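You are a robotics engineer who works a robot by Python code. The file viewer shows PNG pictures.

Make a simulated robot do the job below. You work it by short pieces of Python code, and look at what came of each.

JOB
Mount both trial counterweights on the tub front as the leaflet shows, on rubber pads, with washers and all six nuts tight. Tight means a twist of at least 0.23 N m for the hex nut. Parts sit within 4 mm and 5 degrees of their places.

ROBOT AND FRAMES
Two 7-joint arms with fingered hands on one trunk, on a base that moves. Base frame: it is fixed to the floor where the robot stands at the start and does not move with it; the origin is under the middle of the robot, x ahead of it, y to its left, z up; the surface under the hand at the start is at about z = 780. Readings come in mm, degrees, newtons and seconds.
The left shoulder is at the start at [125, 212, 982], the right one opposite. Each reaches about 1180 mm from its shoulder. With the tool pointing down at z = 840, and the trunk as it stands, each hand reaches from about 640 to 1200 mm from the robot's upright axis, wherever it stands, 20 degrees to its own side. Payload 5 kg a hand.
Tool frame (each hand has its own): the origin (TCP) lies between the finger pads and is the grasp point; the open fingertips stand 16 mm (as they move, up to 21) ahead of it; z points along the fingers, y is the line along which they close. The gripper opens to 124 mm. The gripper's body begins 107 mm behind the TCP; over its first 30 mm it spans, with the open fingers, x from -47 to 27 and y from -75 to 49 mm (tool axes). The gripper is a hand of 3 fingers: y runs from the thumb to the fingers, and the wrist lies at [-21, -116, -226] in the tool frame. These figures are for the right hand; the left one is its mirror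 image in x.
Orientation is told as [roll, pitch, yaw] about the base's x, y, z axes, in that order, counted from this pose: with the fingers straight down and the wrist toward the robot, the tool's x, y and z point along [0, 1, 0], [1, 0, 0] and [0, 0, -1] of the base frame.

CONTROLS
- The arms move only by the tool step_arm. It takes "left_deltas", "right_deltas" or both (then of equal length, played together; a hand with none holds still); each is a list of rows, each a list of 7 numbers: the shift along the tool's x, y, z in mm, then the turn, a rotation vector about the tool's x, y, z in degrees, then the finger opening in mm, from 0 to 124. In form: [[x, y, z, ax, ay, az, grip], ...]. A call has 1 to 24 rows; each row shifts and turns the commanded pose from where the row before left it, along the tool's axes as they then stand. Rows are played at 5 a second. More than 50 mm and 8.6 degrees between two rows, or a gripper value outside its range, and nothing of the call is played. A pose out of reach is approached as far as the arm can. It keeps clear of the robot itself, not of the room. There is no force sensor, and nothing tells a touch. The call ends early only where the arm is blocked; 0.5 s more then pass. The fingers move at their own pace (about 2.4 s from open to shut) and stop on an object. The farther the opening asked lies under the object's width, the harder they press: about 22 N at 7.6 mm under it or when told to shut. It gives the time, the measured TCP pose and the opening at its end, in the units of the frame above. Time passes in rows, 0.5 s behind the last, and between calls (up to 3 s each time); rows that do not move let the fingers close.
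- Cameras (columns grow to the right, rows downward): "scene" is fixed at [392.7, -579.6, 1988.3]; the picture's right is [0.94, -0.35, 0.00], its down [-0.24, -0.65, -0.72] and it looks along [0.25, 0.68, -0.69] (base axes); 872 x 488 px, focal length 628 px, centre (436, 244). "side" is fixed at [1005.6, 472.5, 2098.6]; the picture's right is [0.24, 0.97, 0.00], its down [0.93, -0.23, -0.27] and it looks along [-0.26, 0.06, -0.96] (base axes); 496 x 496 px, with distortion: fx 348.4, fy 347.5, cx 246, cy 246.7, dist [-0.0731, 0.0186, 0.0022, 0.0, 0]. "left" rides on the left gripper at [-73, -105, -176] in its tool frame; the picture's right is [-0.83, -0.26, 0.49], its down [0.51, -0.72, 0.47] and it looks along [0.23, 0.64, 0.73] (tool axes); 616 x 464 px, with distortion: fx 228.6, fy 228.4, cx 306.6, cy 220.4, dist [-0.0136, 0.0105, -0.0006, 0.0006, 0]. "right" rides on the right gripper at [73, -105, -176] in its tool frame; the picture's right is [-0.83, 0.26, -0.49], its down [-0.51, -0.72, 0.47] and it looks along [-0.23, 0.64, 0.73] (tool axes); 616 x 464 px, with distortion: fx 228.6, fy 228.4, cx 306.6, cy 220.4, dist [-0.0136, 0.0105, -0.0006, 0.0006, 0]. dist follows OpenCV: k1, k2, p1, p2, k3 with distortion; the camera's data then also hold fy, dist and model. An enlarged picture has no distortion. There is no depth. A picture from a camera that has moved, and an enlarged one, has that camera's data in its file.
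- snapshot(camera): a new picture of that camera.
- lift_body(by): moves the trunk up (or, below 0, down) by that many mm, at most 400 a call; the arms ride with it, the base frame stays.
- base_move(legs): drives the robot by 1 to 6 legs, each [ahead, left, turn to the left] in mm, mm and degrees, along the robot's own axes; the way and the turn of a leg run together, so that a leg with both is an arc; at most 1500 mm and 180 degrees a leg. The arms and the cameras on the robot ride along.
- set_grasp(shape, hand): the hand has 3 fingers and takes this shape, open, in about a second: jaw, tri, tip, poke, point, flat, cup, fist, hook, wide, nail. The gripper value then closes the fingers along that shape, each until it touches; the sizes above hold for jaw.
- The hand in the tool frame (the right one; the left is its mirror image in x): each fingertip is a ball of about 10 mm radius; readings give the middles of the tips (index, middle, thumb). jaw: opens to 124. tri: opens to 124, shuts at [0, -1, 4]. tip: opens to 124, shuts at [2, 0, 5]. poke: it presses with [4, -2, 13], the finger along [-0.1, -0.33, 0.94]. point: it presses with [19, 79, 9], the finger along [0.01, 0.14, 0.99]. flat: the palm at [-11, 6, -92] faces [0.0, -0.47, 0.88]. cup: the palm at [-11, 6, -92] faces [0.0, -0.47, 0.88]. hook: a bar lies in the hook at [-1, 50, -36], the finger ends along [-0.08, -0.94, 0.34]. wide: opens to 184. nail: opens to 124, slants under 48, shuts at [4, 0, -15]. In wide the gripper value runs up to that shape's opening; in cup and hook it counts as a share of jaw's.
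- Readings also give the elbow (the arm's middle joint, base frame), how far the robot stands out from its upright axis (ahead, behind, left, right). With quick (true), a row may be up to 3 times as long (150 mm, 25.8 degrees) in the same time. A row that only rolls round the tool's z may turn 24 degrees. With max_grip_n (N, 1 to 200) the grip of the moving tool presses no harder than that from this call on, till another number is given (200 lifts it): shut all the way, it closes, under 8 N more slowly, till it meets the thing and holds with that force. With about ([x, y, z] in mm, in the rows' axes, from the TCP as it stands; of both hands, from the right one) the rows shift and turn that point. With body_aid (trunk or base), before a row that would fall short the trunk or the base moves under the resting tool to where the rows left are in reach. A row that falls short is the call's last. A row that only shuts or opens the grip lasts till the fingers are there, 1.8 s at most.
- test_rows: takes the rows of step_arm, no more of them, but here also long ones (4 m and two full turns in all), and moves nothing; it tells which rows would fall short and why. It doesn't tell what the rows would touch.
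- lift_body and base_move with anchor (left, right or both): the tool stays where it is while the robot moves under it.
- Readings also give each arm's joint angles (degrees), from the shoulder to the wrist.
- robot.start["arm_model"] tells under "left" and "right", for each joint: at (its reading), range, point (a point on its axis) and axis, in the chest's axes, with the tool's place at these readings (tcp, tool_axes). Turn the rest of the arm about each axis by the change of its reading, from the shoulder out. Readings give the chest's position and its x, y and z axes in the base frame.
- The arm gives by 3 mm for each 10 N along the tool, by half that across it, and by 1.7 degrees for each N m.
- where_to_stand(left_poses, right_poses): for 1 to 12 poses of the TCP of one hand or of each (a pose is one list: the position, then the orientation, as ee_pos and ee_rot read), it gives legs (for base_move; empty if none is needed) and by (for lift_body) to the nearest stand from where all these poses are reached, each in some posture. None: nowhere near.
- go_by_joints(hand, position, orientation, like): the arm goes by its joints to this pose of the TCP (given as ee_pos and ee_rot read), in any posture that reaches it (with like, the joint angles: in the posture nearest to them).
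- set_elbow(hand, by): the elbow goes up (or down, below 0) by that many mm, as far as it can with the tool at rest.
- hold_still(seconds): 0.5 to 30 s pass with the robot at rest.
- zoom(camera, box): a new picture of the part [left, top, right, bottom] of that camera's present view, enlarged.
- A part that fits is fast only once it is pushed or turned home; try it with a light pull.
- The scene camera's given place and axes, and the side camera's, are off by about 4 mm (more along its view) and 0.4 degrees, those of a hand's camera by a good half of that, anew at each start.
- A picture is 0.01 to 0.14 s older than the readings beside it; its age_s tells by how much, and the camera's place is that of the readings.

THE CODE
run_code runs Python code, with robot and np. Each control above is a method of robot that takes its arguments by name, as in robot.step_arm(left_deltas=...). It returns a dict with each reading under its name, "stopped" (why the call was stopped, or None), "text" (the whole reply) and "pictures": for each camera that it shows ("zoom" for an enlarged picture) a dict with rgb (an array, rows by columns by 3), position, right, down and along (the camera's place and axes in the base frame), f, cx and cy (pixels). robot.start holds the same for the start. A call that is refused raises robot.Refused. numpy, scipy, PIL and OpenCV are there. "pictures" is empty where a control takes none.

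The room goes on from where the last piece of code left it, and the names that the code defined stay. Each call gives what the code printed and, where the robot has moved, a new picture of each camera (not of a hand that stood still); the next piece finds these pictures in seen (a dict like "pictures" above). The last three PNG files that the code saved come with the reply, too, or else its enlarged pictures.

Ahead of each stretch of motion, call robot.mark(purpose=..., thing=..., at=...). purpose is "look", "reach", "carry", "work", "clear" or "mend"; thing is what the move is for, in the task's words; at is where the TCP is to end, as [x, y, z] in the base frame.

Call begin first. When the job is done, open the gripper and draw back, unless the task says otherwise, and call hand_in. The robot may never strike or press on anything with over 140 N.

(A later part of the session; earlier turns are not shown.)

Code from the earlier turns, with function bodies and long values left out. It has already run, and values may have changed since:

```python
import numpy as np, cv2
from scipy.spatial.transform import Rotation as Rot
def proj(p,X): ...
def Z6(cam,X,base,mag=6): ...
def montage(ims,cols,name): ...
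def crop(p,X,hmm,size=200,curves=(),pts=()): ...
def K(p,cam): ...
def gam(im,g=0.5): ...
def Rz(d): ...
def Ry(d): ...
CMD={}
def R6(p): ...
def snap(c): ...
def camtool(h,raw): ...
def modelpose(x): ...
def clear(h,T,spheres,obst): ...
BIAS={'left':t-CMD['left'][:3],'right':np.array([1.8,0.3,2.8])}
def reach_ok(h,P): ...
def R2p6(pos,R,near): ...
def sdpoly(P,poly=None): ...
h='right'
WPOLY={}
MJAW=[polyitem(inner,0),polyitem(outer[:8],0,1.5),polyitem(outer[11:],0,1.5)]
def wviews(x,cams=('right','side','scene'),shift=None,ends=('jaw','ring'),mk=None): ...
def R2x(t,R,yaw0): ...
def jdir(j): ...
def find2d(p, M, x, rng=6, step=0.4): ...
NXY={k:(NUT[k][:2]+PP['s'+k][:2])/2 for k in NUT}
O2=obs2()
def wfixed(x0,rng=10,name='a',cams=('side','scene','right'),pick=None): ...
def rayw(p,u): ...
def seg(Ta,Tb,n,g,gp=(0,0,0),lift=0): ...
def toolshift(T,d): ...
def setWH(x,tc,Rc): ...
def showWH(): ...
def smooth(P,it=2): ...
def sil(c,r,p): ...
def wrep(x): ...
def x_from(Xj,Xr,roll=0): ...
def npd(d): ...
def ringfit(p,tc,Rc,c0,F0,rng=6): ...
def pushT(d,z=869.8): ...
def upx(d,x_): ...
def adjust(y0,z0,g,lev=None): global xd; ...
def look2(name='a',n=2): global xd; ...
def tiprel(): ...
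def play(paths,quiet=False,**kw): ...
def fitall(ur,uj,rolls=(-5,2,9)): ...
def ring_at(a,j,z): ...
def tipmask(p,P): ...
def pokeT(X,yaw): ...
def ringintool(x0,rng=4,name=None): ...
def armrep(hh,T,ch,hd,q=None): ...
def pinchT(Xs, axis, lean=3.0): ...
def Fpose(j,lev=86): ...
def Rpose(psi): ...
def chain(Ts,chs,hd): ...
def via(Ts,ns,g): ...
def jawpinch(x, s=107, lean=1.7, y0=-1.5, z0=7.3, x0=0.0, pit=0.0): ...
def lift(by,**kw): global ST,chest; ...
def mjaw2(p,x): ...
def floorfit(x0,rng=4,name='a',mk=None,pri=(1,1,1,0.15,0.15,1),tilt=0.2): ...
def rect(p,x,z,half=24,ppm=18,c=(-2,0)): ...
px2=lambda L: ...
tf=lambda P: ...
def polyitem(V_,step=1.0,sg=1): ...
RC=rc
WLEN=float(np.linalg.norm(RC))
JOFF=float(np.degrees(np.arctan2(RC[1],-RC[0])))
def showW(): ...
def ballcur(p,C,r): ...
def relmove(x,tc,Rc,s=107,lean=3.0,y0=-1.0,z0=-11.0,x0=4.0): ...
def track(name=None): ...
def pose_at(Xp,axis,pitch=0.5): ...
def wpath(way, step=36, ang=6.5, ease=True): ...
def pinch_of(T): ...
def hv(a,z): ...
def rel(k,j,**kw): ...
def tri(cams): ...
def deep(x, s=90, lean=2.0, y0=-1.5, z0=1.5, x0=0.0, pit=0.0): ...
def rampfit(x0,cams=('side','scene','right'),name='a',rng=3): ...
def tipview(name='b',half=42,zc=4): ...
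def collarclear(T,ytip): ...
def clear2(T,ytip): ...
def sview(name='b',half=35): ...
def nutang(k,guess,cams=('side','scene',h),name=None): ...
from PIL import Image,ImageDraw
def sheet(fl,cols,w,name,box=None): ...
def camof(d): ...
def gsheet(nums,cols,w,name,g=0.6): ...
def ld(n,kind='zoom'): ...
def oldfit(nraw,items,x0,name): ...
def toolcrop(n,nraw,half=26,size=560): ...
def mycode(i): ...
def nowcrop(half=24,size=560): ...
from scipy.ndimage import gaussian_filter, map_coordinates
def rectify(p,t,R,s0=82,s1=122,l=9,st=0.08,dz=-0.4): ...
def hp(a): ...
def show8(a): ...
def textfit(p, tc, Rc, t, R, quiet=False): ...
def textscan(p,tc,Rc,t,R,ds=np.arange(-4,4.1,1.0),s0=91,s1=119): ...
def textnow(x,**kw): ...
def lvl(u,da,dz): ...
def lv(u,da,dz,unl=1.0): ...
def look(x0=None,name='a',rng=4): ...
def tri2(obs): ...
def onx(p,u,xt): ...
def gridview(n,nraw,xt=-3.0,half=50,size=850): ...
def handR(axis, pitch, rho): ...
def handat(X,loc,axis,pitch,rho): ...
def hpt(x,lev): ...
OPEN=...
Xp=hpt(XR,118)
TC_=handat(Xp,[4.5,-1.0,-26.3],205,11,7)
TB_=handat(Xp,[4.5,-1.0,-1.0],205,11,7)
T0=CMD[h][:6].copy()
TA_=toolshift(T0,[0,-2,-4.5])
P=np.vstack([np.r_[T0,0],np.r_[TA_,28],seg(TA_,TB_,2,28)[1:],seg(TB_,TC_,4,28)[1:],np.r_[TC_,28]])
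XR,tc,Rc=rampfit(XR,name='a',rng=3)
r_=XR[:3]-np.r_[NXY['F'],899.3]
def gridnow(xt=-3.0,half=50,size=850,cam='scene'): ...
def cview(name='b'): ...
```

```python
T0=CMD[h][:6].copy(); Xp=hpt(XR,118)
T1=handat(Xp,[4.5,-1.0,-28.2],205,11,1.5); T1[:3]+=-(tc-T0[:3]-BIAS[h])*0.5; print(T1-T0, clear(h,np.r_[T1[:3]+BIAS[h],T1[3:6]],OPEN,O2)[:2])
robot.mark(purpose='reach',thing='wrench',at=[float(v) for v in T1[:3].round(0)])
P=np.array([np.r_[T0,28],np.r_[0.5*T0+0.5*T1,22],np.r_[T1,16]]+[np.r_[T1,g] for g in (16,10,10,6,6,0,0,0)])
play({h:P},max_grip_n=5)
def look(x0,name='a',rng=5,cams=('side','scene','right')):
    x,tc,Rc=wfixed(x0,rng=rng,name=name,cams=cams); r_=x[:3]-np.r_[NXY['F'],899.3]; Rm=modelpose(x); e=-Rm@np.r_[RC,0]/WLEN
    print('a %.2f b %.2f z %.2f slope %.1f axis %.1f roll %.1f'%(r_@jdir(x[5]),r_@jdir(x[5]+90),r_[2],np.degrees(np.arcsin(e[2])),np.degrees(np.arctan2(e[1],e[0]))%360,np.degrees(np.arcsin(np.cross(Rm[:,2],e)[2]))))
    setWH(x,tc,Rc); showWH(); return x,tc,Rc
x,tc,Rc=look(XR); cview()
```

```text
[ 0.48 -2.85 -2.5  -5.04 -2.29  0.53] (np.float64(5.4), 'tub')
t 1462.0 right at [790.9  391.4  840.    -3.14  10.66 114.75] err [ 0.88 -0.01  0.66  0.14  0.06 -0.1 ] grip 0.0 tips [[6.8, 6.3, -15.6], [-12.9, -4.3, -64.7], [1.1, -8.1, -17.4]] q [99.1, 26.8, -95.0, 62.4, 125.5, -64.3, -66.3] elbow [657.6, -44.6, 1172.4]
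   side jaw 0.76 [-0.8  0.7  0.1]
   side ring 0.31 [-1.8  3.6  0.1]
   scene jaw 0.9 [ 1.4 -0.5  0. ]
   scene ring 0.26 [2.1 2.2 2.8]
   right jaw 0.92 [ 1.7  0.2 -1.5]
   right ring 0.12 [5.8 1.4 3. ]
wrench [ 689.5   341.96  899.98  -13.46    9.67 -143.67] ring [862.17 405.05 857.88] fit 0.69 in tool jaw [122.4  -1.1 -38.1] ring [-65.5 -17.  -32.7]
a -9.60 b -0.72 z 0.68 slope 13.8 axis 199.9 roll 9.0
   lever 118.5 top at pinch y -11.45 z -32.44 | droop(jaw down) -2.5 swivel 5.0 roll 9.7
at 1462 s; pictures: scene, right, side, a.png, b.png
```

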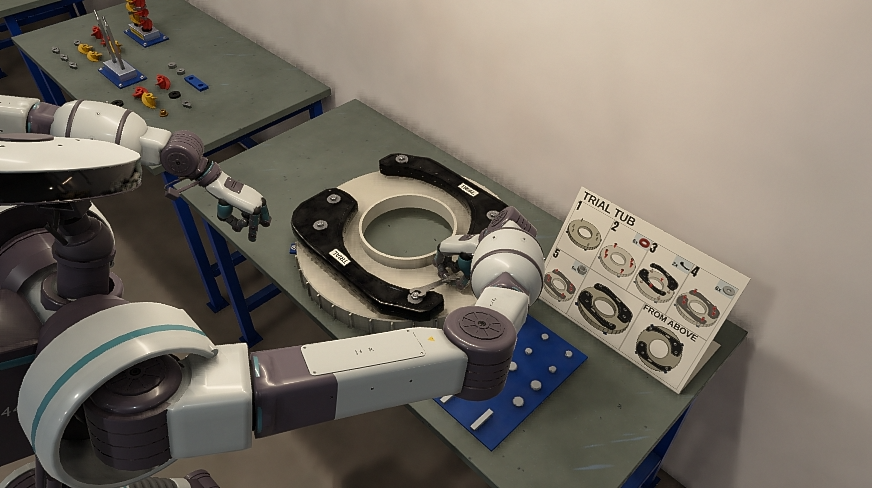

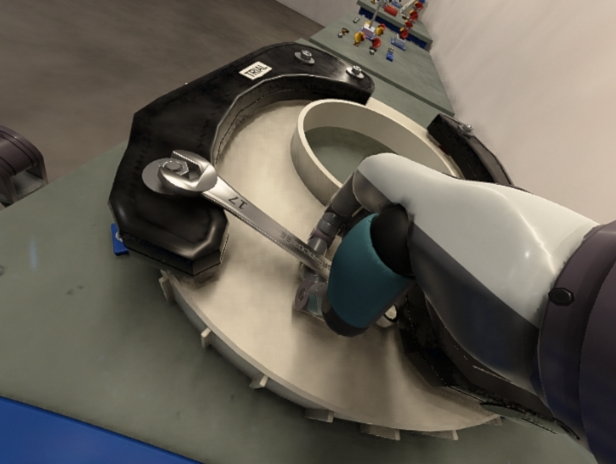

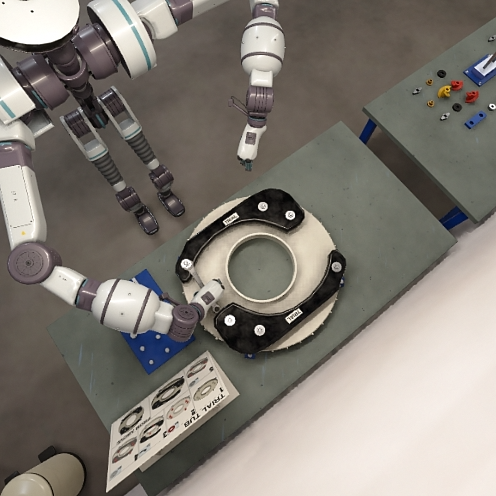

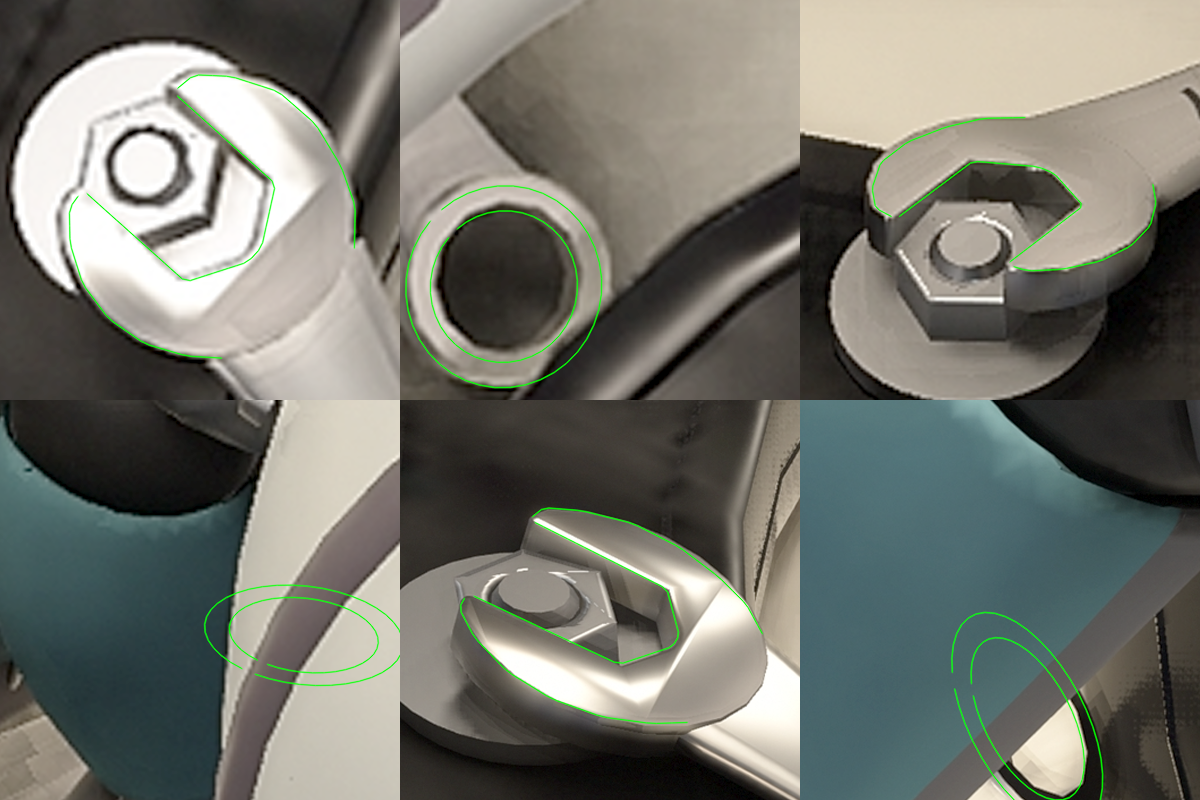

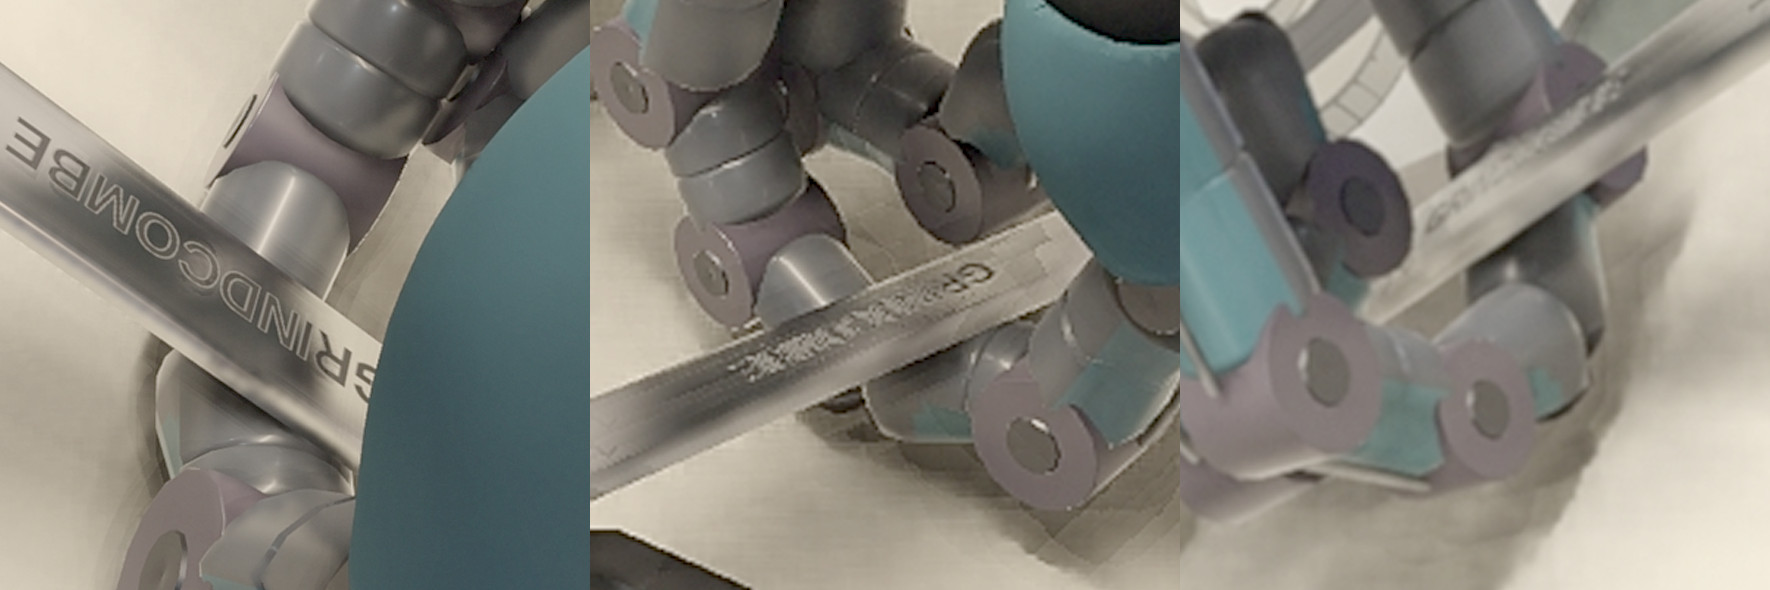

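```python
def hpose(): 
    T=CMD[h][:6]; R=R6(T); return T[:3]+BIAS[h]+R@LOC
LOC=np.array([4.5,-5.0,-32.0])
X0=hpose(); print(X0)
AXH=205.0
def hgo(X,axis,pitch,rho,n,g=0):
    T1=handat(X,LOC,axis,pitch,rho); T1[5]+=360*round((CMD[h][5]-T1[5])/360); return seg(CMD[h][:6].copy(),T1,n,g,gp=LOC)
X1=X0+2.5*jdir(202+JOFF*0.5)+2.0*jdir(112)+[0,0,8]
P=hgo(X1,203,10.5,1.5,5); reach_ok(h,P)
robot.mark(purpose='work',thing='wrench onto hex nut',at=[float(v) for v in P[-1,:3].round(0)])
play({h:P},max_grip_n=10)
x0=x.copy(); Rm=Rot.from_rotvec(np.radians(4)*jdir(200+90)).as_matrix()@modelpose(x); x0=R2x(x[:3]+1.5*jdir(216)+[0,0,-1.5],Rm,x[5])
x,tc,Rc=look(x0,rng=7); cview()
```

```text
[793.39 387.12 871.97]
t 1463.6 right at [788.   391.6  846.7   -2.26  10.11 112.66] err [ 0.48 -0.67 -0.62  0.45 -0.15 -0.2 ] grip 0.0 tips [[6.9, 5.4, -15.2], [-13.5, -2.5, -69.0], [2.1, -6.9, -17.0]] q [99.5, 28.3, -94.9, 65.5, 124.6, -61.8, -63.4] elbow [658.3, -56.8, 1182.4]
   side jaw 0.81 [-3.7 -3.7  1.4]
   side ring 0.39 [-0.7  0.2  0.1]
   scene jaw 0.53 [-7.1  0.7 -1.3]
   scene ring 0.27 [-4.3  7.2  4.5]
   right jaw 0.52 [-1.1 -5.8 -2.1]
   right ring 0.3 [ 5.5 -1.3  1.4]
wrench [ 684.68  337.02  900.92  -11.99    6.81 -147.39] ring [863.1  390.33 871.  ] fit 0.74 in tool jaw [124.9 -10.7 -32.1] ring [-62.4 -31.5 -37.1]
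a -2.82 b 0.22 z 1.62 slope 10.0 axis 196.5 roll 9.4
   lever 121.2 top at pinch y -24.51 z -33.03 | droop(jaw down) 0.6 swivel 6.5 roll 10.1
at 1464 s; pictures: scene, right, side, a.png, b.png
```

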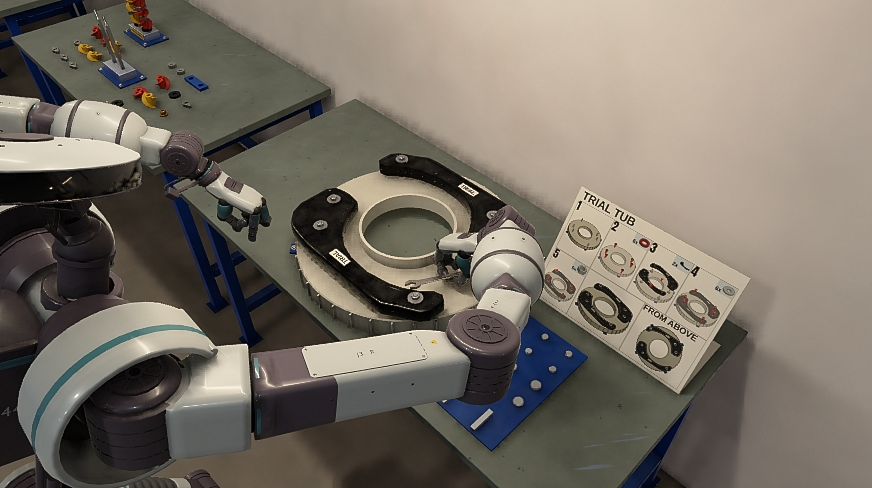

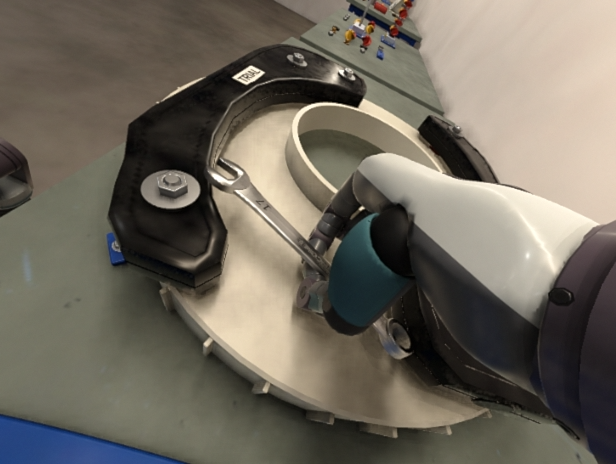

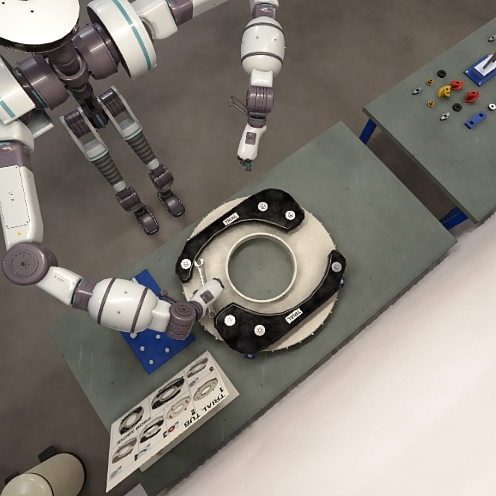

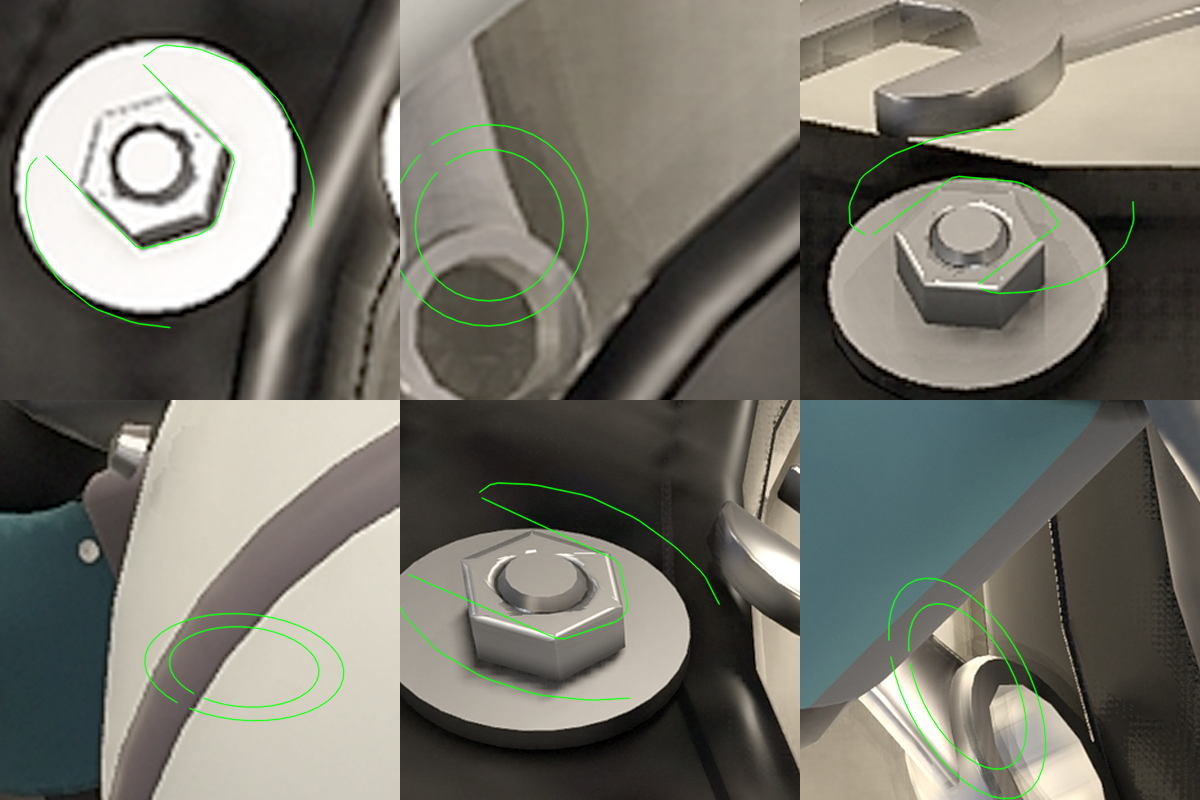

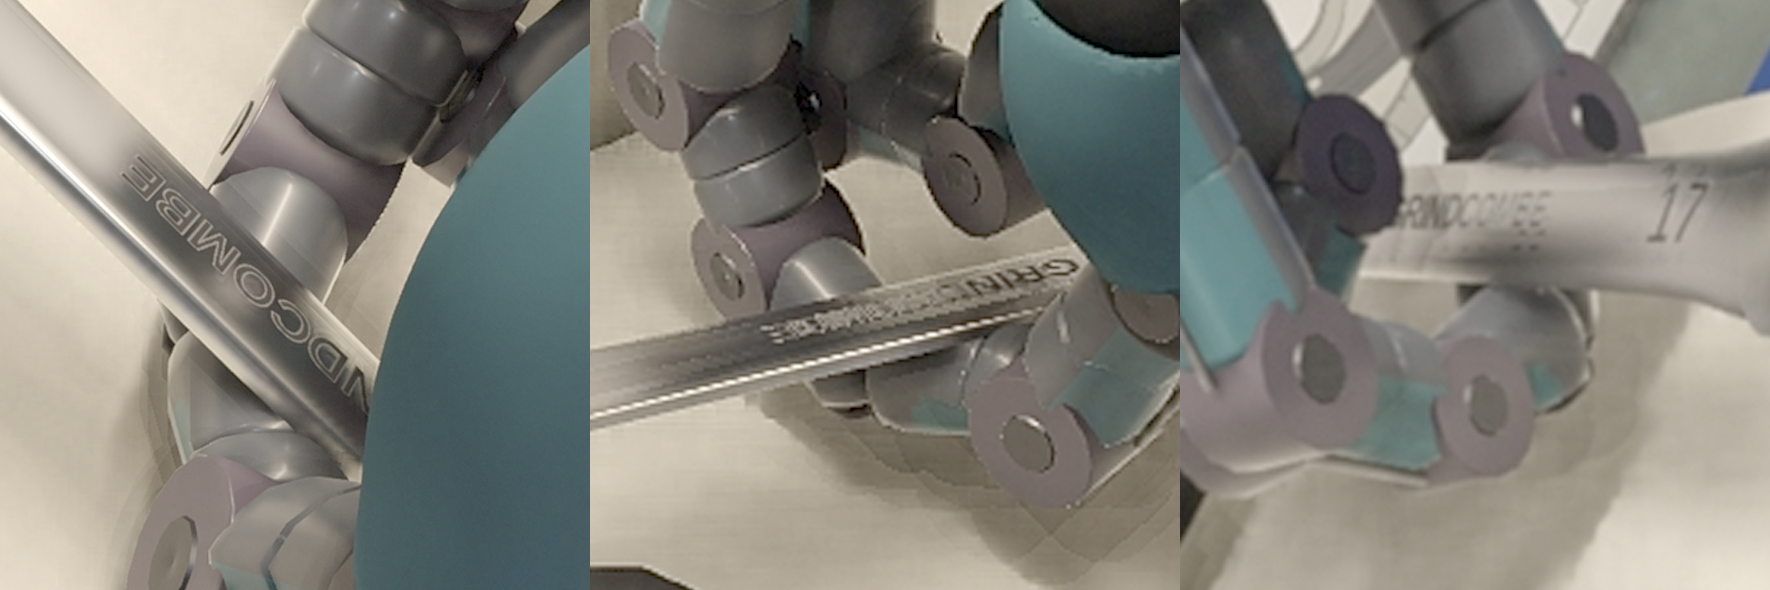

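```python
bs={c:K(snap(c),c) for c in ('side','scene',h,'left')}
Xj,e_=tri2([(bs['side'],(200,262)),(bs['scene'],(412,284)),(bs[h],(229,172))]); print(Xj,e_)
Xr=np.array([880.,390,852])
ims=[gam(crop(K(Z6(c,Xj,bs[c],6 if c!=h else 5),c),Xj,35,440,[])[0],0.7) for c in ('side','scene',h,'left')]
ims+=[gam(crop(K(Z6(c,Xr,bs[c],6 if c!=h else 4),c),Xr,45,440,[])[0],0.7) for c in ('side','scene',h,'left')]
montage(ims,4,'a')
Xc=CMD[h][:3]+[0,0,30]
montage([gam(crop(K(Z6(c,Xc,bs[c],4),c),Xc,135,880,[])[0],0.6) for c in ('side','left')],2,'b')
```

```text
[687.42 383.5  887.13] [2.1, 2.6, 1.1]
at 1464 s; pictures: a.png, b.png
```

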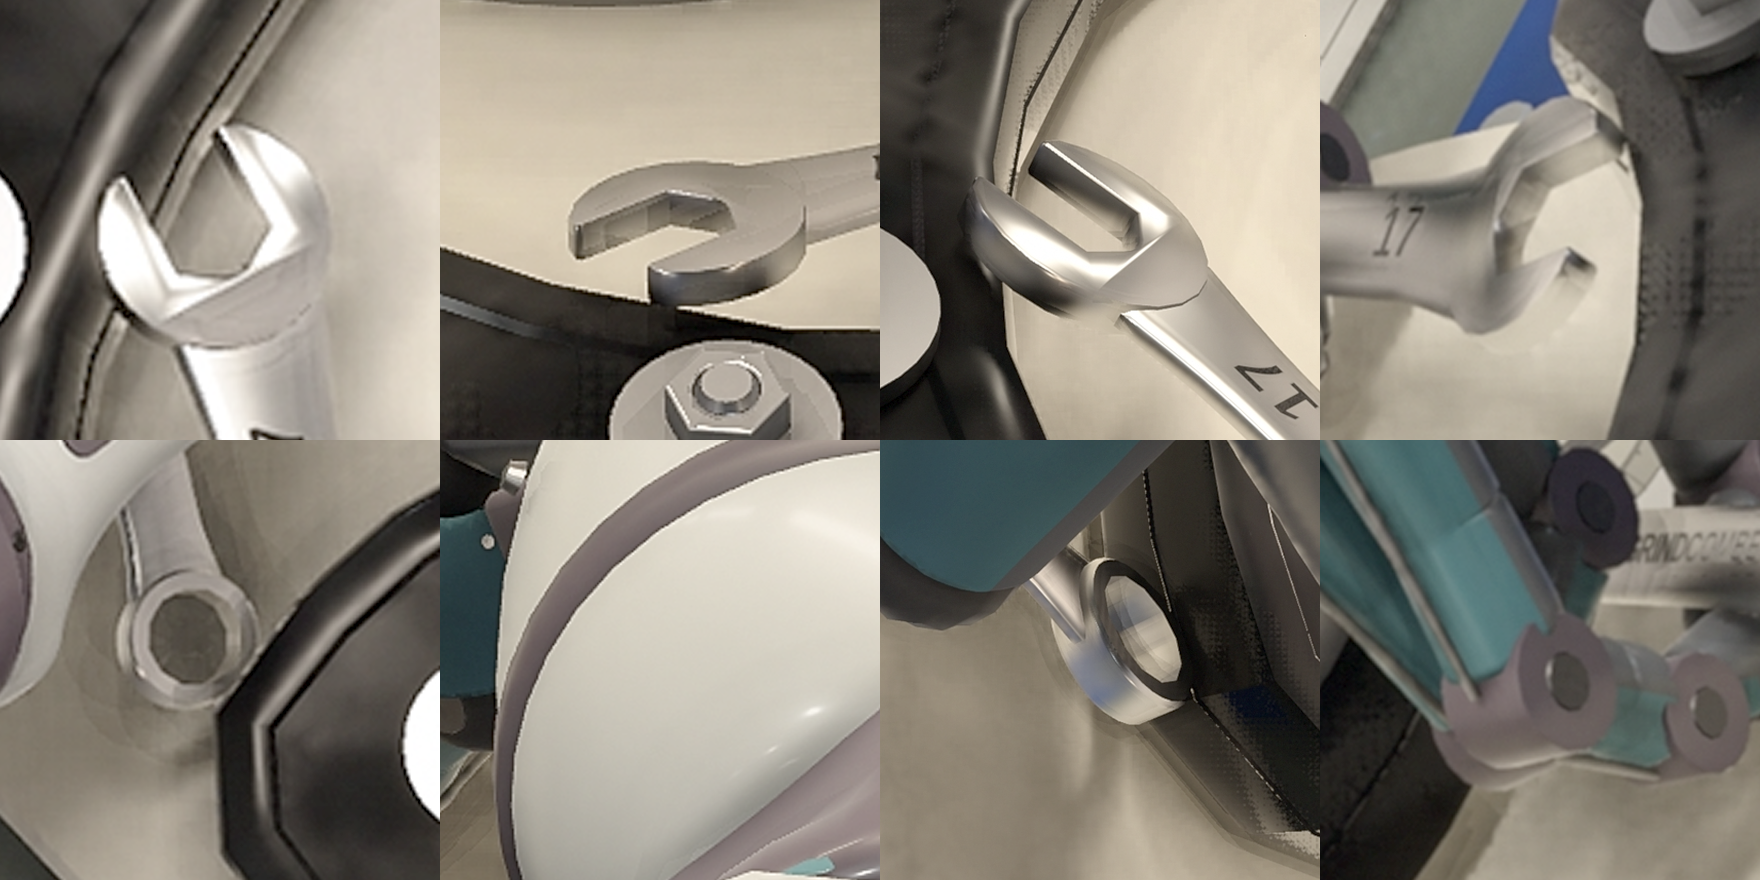

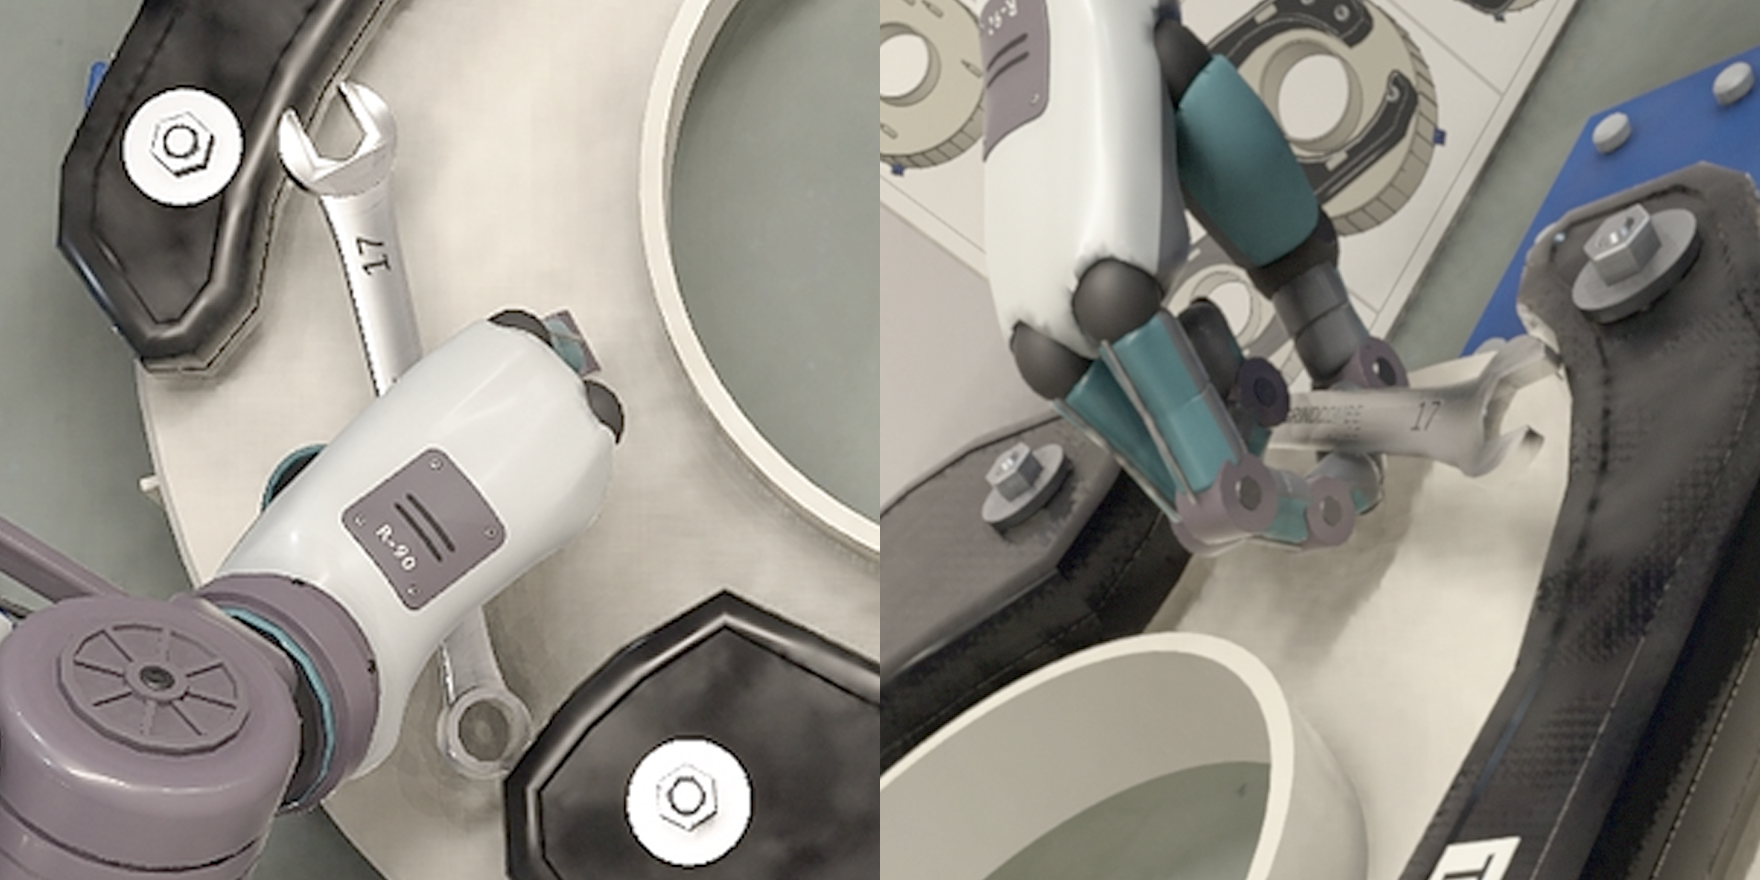

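```python
def wx(X,axis,slope,roll):
    R=Rz(axis)@Ry(-slope)@Rot.from_rotvec([np.radians(roll),0,0]).as_matrix()@Rz(JOFF); return R2x(np.array(X,float),R,axis+JOFF)
def wsearch(X,axis,slope,rolls,cams=('side','scene',h),rng=8):
    x0=wx(X,axis,slope,rolls[0]); V_,raw=wviews(x0,cams=cams); best=None
    for r in rolls:
        x0=wx(X,axis,slope,r); s=[find2d(v[0],v[1],x0,rng,0.6)[1] for v in V_ if v[1] is MJAW]; print(r,np.round(s,2))
        if best is None or sum(s)>best[0]: best=(sum(s),x0)
    return best[1]
x0=wsearch([688,381,887],181.5,6,[15,20,25,30,35])
x,tc,Rc=look(x0,rng=9,name=None); x,tc,Rc=look(x,rng=3)
```

```text
15 [0.88 0.91 0.82]
20 [0.87 0.94 0.77]
25 [0.87 0.81 0.65]
30 [0.85 0.76 0.62]
35 [0.73 0.73 0.6 ]
   side jaw 0.88 [-0.3  1.   0. ]
   side ring 0.77 [ 2.3  0.9 -0.3]
   scene jaw 0.93 [1.8 0.6 1. ]
   scene ring 0.19 [3.4 3.5 4.5]
   right jaw 0.82 [-1.7  0.3  1.4]
   right ring 0.68 [-0.1  2.4  1.6]
wrench [688.38 381.78 888.14 -18.38   5.14 197.7 ] ring [876.18 387.59 871.88] fit 0.55 in tool jaw [102.   28.7 -22.2] ring [-73.1 -39.1 -40.2]
a -19.91 b -42.03 z -11.16 slope 5.8 axis 181.5 roll 18.1
   lever 105.1 top at pinch y -9.67 z -30.22 | droop(jaw down) 4.6 swivel 21.3 roll 16.6
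   side jaw 0.88 [0. 0. 0.]
   side ring 0.84 [ 1.8 -0.  -0.2]
   scene jaw 0.95 [ 1.5 -0.1  0.3]
   scene ring 0.18 [1.  1.9 2.1]
   right jaw 0.86 [-1.2 -0.2  0.7]
   right ring 0.76 [-1.   1.2  0.3]
wrench [688.43 381.83 888.07 -18.33   5.22 197.65] ring [876.22 387.43 871.61] fit 0.52 in tool jaw [101.9  28.7 -22.1] ring [-73.1 -39.2 -39.9]
a -19.93 b -42.08 z -11.23 slope 5.9 axis 181.4 roll 18.1
   lever 105.0 top at pinch y -9.73 z -30.04 | droop(jaw down) 4.5 swivel 21.4 roll 16.5
at 1464 s; pictures: a.png
```

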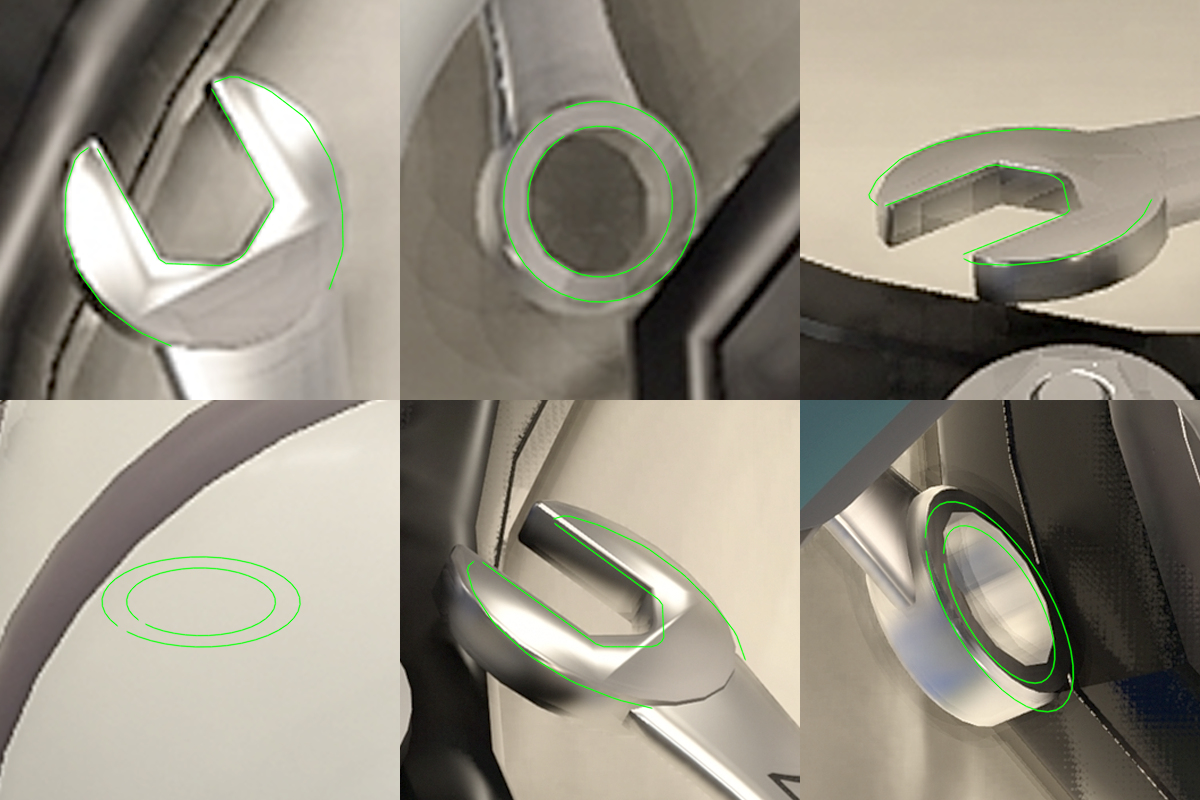

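```python
XW1=x.copy()
LOC=np.array([2.5,-9.7,-25.5]); X0=hpose(); print(X0, tc+Rc@LOC)
SHUT=[(7,5.4,-15.2,10.3),(2,-7,-17,10.5),(6,21.5,-19,11),(7,42,-42,12.5),(5,42,-98,15),(0,-39,-26,12.5),(0,-57,-67,16),(-14,-6.4,-50,12),(-16,27,-39,13),(-18,42,-95,15),(-10,-45,-90,28)]
P=hgo(X0+[0,0,0.5],181.4,21,-4,9); reach_ok(h,P)
print([clear(h,np.r_[Q[:3]+BIAS[h],Q[3:6]],SHUT,O2)[:2] for Q in P[::3]], P[-1].round(1))
robot.mark(purpose='mend',thing='wrench',at=[float(v) for v in P[-1,:3].round(0)])
play({h:smooth(P,1)})
x,tc,Rc=look(XW1,rng=7); cview()
```

```text
[792.94 383.87 873.09] [793.84 384.91 872.11]
[(np.float64(14.5), 'tub'), (np.float64(14.7), 'tub'), (np.float64(14.9), 'tub'), (np.float64(14.9), 'tub')] [786.3 391.3 847.8  -4.6  20.9  92.1   0. ]
t 1466.4 right at [785.8  390.4  847.4   -4.58  20.83  91.9 ] err [-0.52 -0.89 -0.42  0.02 -0.03 -0.25] grip 0.0 tips [[6.9, 5.4, -15.2], [-12.2, -2.5, -70.7], [2.1, -6.9, -17.0]] q [100.9, 29.0, -98.6, 66.1, 125.2, -57.1, -40.7] elbow [661.0, -59.5, 1191.0]
   side jaw 0.22 [-2.3 -7.9  1.2]
   side ring 0.28 [-7.7 -0.9  0.9]
   scene jaw 0.49 [ 3.2 -3.3 -2. ]
   scene ring 0.19 [ 5.3 -0.6  1.7]
   right jaw 0.13 [ 6.4  3.7 -1.9]
   right ring 0.53 [ 5.4 -4.5  0.6]
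wrench [688.43 381.83 888.07 -18.33   5.22 197.65] ring [876.22 387.43 871.61] fit 0.00 in tool jaw [105.4  -6.6  -3.8] ring [-75.8  -8.7 -55.9]
a -19.93 b -42.08 z -11.23 slope 5.9 axis 181.4 roll 18.1
   lever 104.6 top at pinch y -8.25 z -30.75 | droop(jaw down) 15.2 swivel 0.9 roll 14.2
at 1466 s; pictures: scene, right, side, a.png, b.png
```

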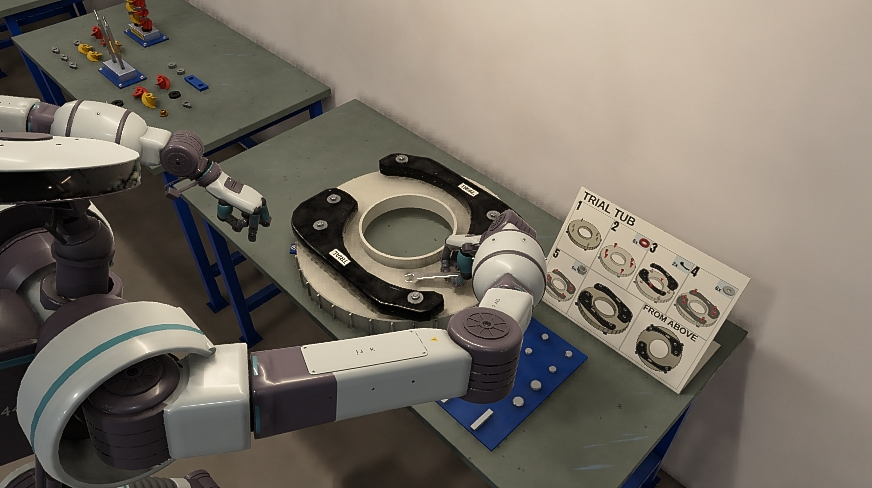

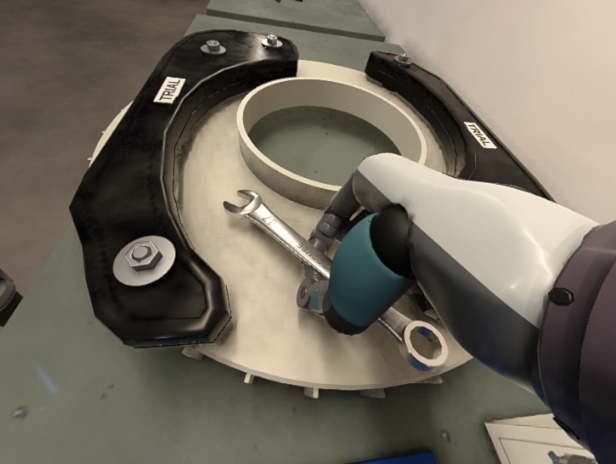

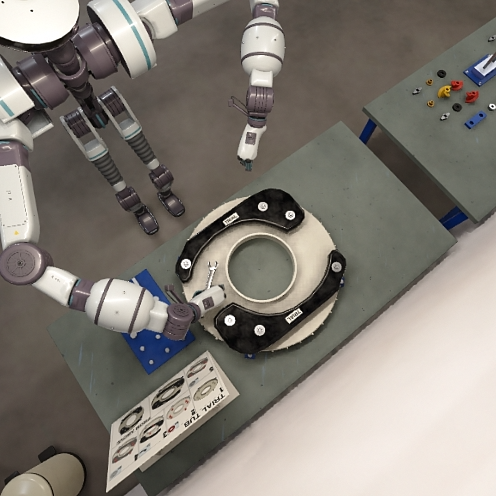

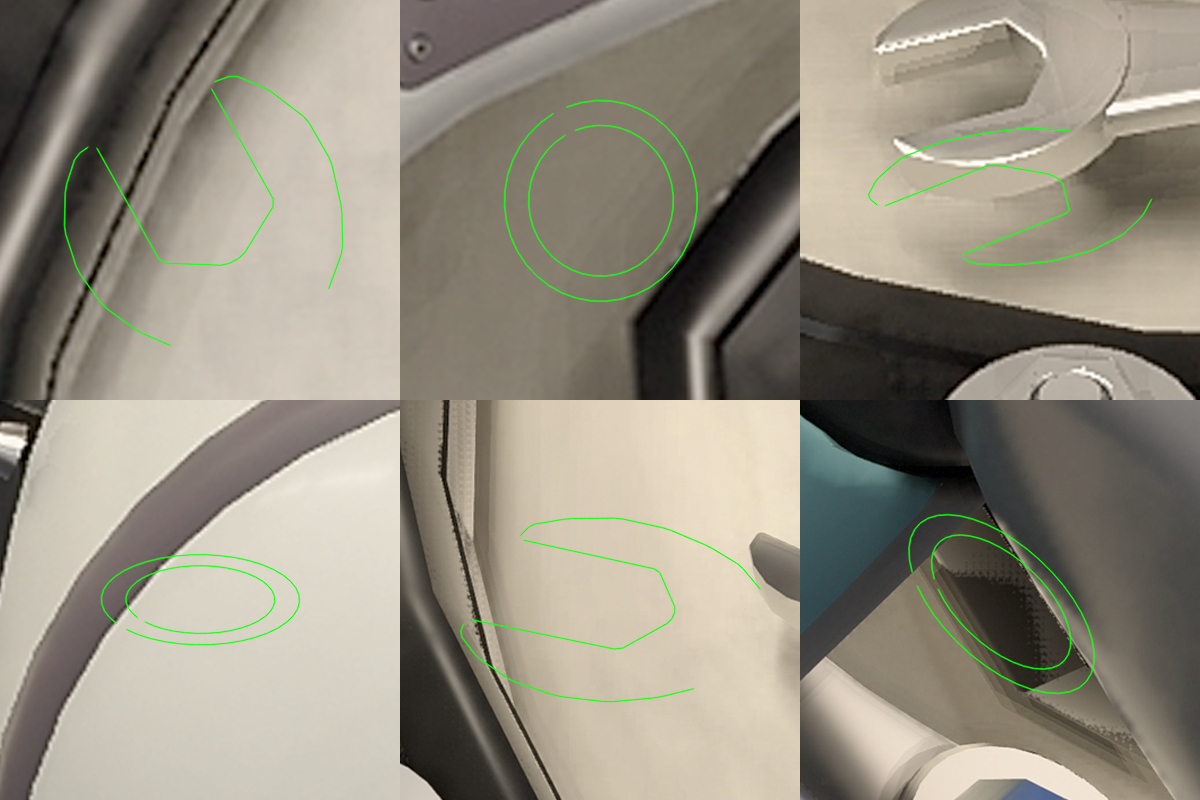

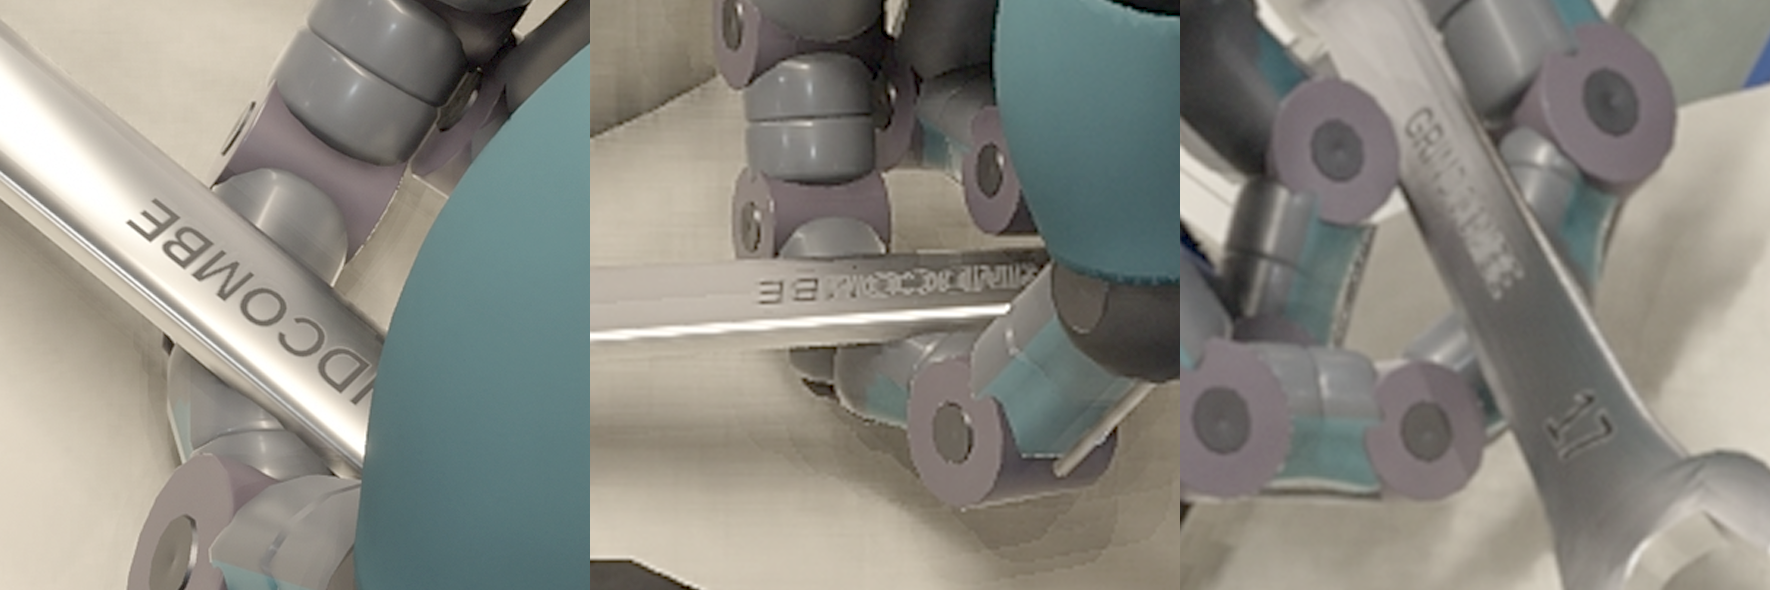

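```python
bs={c:K(snap(c),c) for c in ('side','scene',h,'left')}
Xj,e_=tri2([(bs['side'],(213,267)),(bs['scene'],(410,279)),(bs[h],(241,202))]); print(Xj,e_)
d_=np.ravel(rayw(bs[h],np.array([426.,343]))); d_/=np.linalg.norm(d_); o_=bs[h]['position']-Xj; b_=o_@d_; lam=-b_+np.array([-1,1])*np.sqrt(b_**2-o_@o_+WLEN**2); print([(bs[h]['position']+l*d_).round(1) for l in lam])
Xr=bs[h]['position']+lam[0]*d_ if abs(lam[0]-200)<abs(lam[1]-200) else bs[h]['position']+lam[1]*d_
Xc=CMD[h][:3]+[0,0,30]
montage([gam(crop(K(Z6(c,Xc,bs[c],4),c),Xc,135,880,[])[0],0.6) for c in ('scene','left')],2,'b')
print(Xr)
```

```text
[701.65 426.12 855.35] [6.0, 2.9, 3.4]
[array([846. , 334.1, 934.4]), array([867.4, 346.4, 897.1])]
[867.37 346.44 897.13]
at 1466 s; pictures: b.png
```

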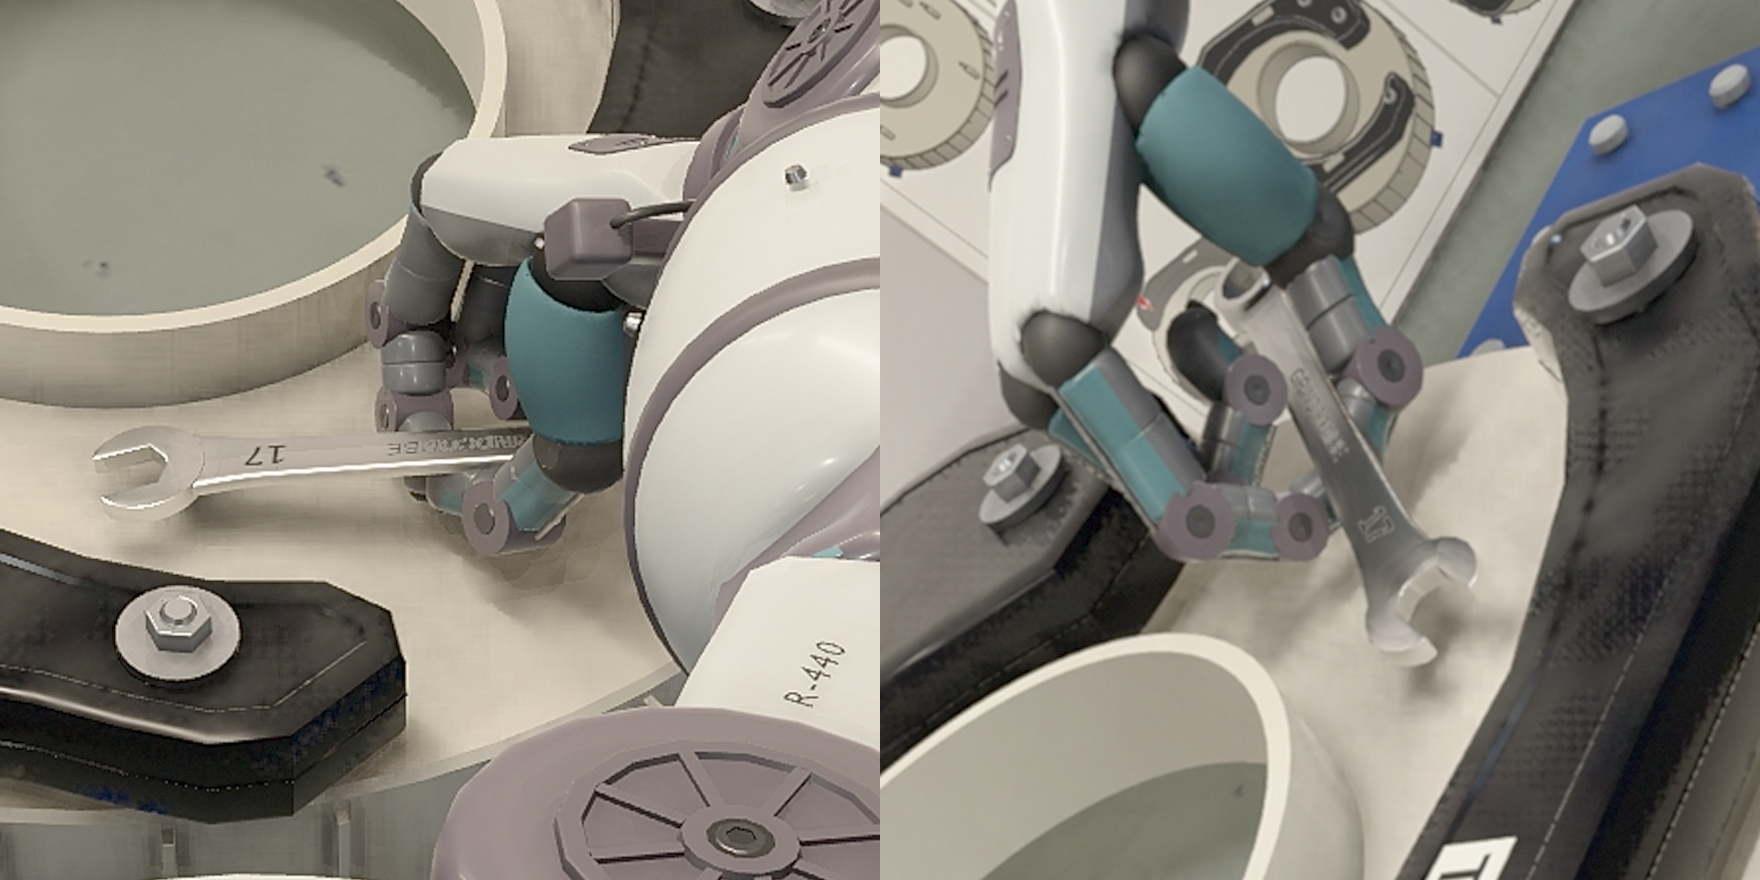

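```python
x0=wsearch([703,426,853],154.5,-12,[5,10,15,20,25],rng=10)
x,tc,Rc=look(x0,rng=12,name=None); x,tc,Rc=look(x,rng=4)
```

```text
5 [0.81 0.8  0.81]
10 [0.81 0.84 0.65]
15 [0.77 0.75 0.58]
20 [0.77 0.73 0.5 ]
25 [0.75 0.57 0.5 ]
   side jaw 0.81 [-5.5  0.7  1.3]
   side ring 0.42 [ 3.6  1.9 -0.6]
   scene jaw 0.81 [-1.4  5.4  4.4]
   scene ring 0.22 [-3.6 11.6  8.3]
   right jaw 0.82 [-4.8  2.   3.4]
   right ring 0.98 [-0.9  0.7 -0.3]
wrench [700.29 427.06 862.87  -7.66  -6.08 169.6 ] ring [868.37 347.65 894.63] fit 0.63 in tool jaw [84.4 39.6 11.9] ring [-59.4 -49.5 -71.4]
a -1.30 b -93.13 z -36.43 slope -8.8 axis 154.6 roll 4.3
   lever 103.8 top at pinch y -9.57 z -32.12 | droop(jaw down) 25.3 swivel 28.3 roll 4.1
   side jaw 0.82 [-0.5 -0.1  0.1]
   side ring 0.42 [ 3.9  0.8 -0.5]
   scene jaw 0.84 [0.1 0.3 0.3]
   scene ring 0.07 [-2.7 -1.9 -2.8]
   right jaw 0.92 [-0.4 -2.1 -1.3]
   right ring 0.99 [ 0. -0.  0.]
wrench [700.38 427.15 862.69  -7.77  -6.08 169.56] ring [868.39 347.66 894.63] fit 0.62 in tool jaw [84.2 39.7 12. ] ring [-59.5 -49.5 -71.4]
a -1.30 b -93.24 z -36.61 slope -8.8 axis 154.6 roll 4.3
   lever 103.7 top at pinch y -9.48 z -32.03 | droop(jaw down) 25.4 swivel 28.3 roll 4.2
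at 1466 s; pictures: a.png
```

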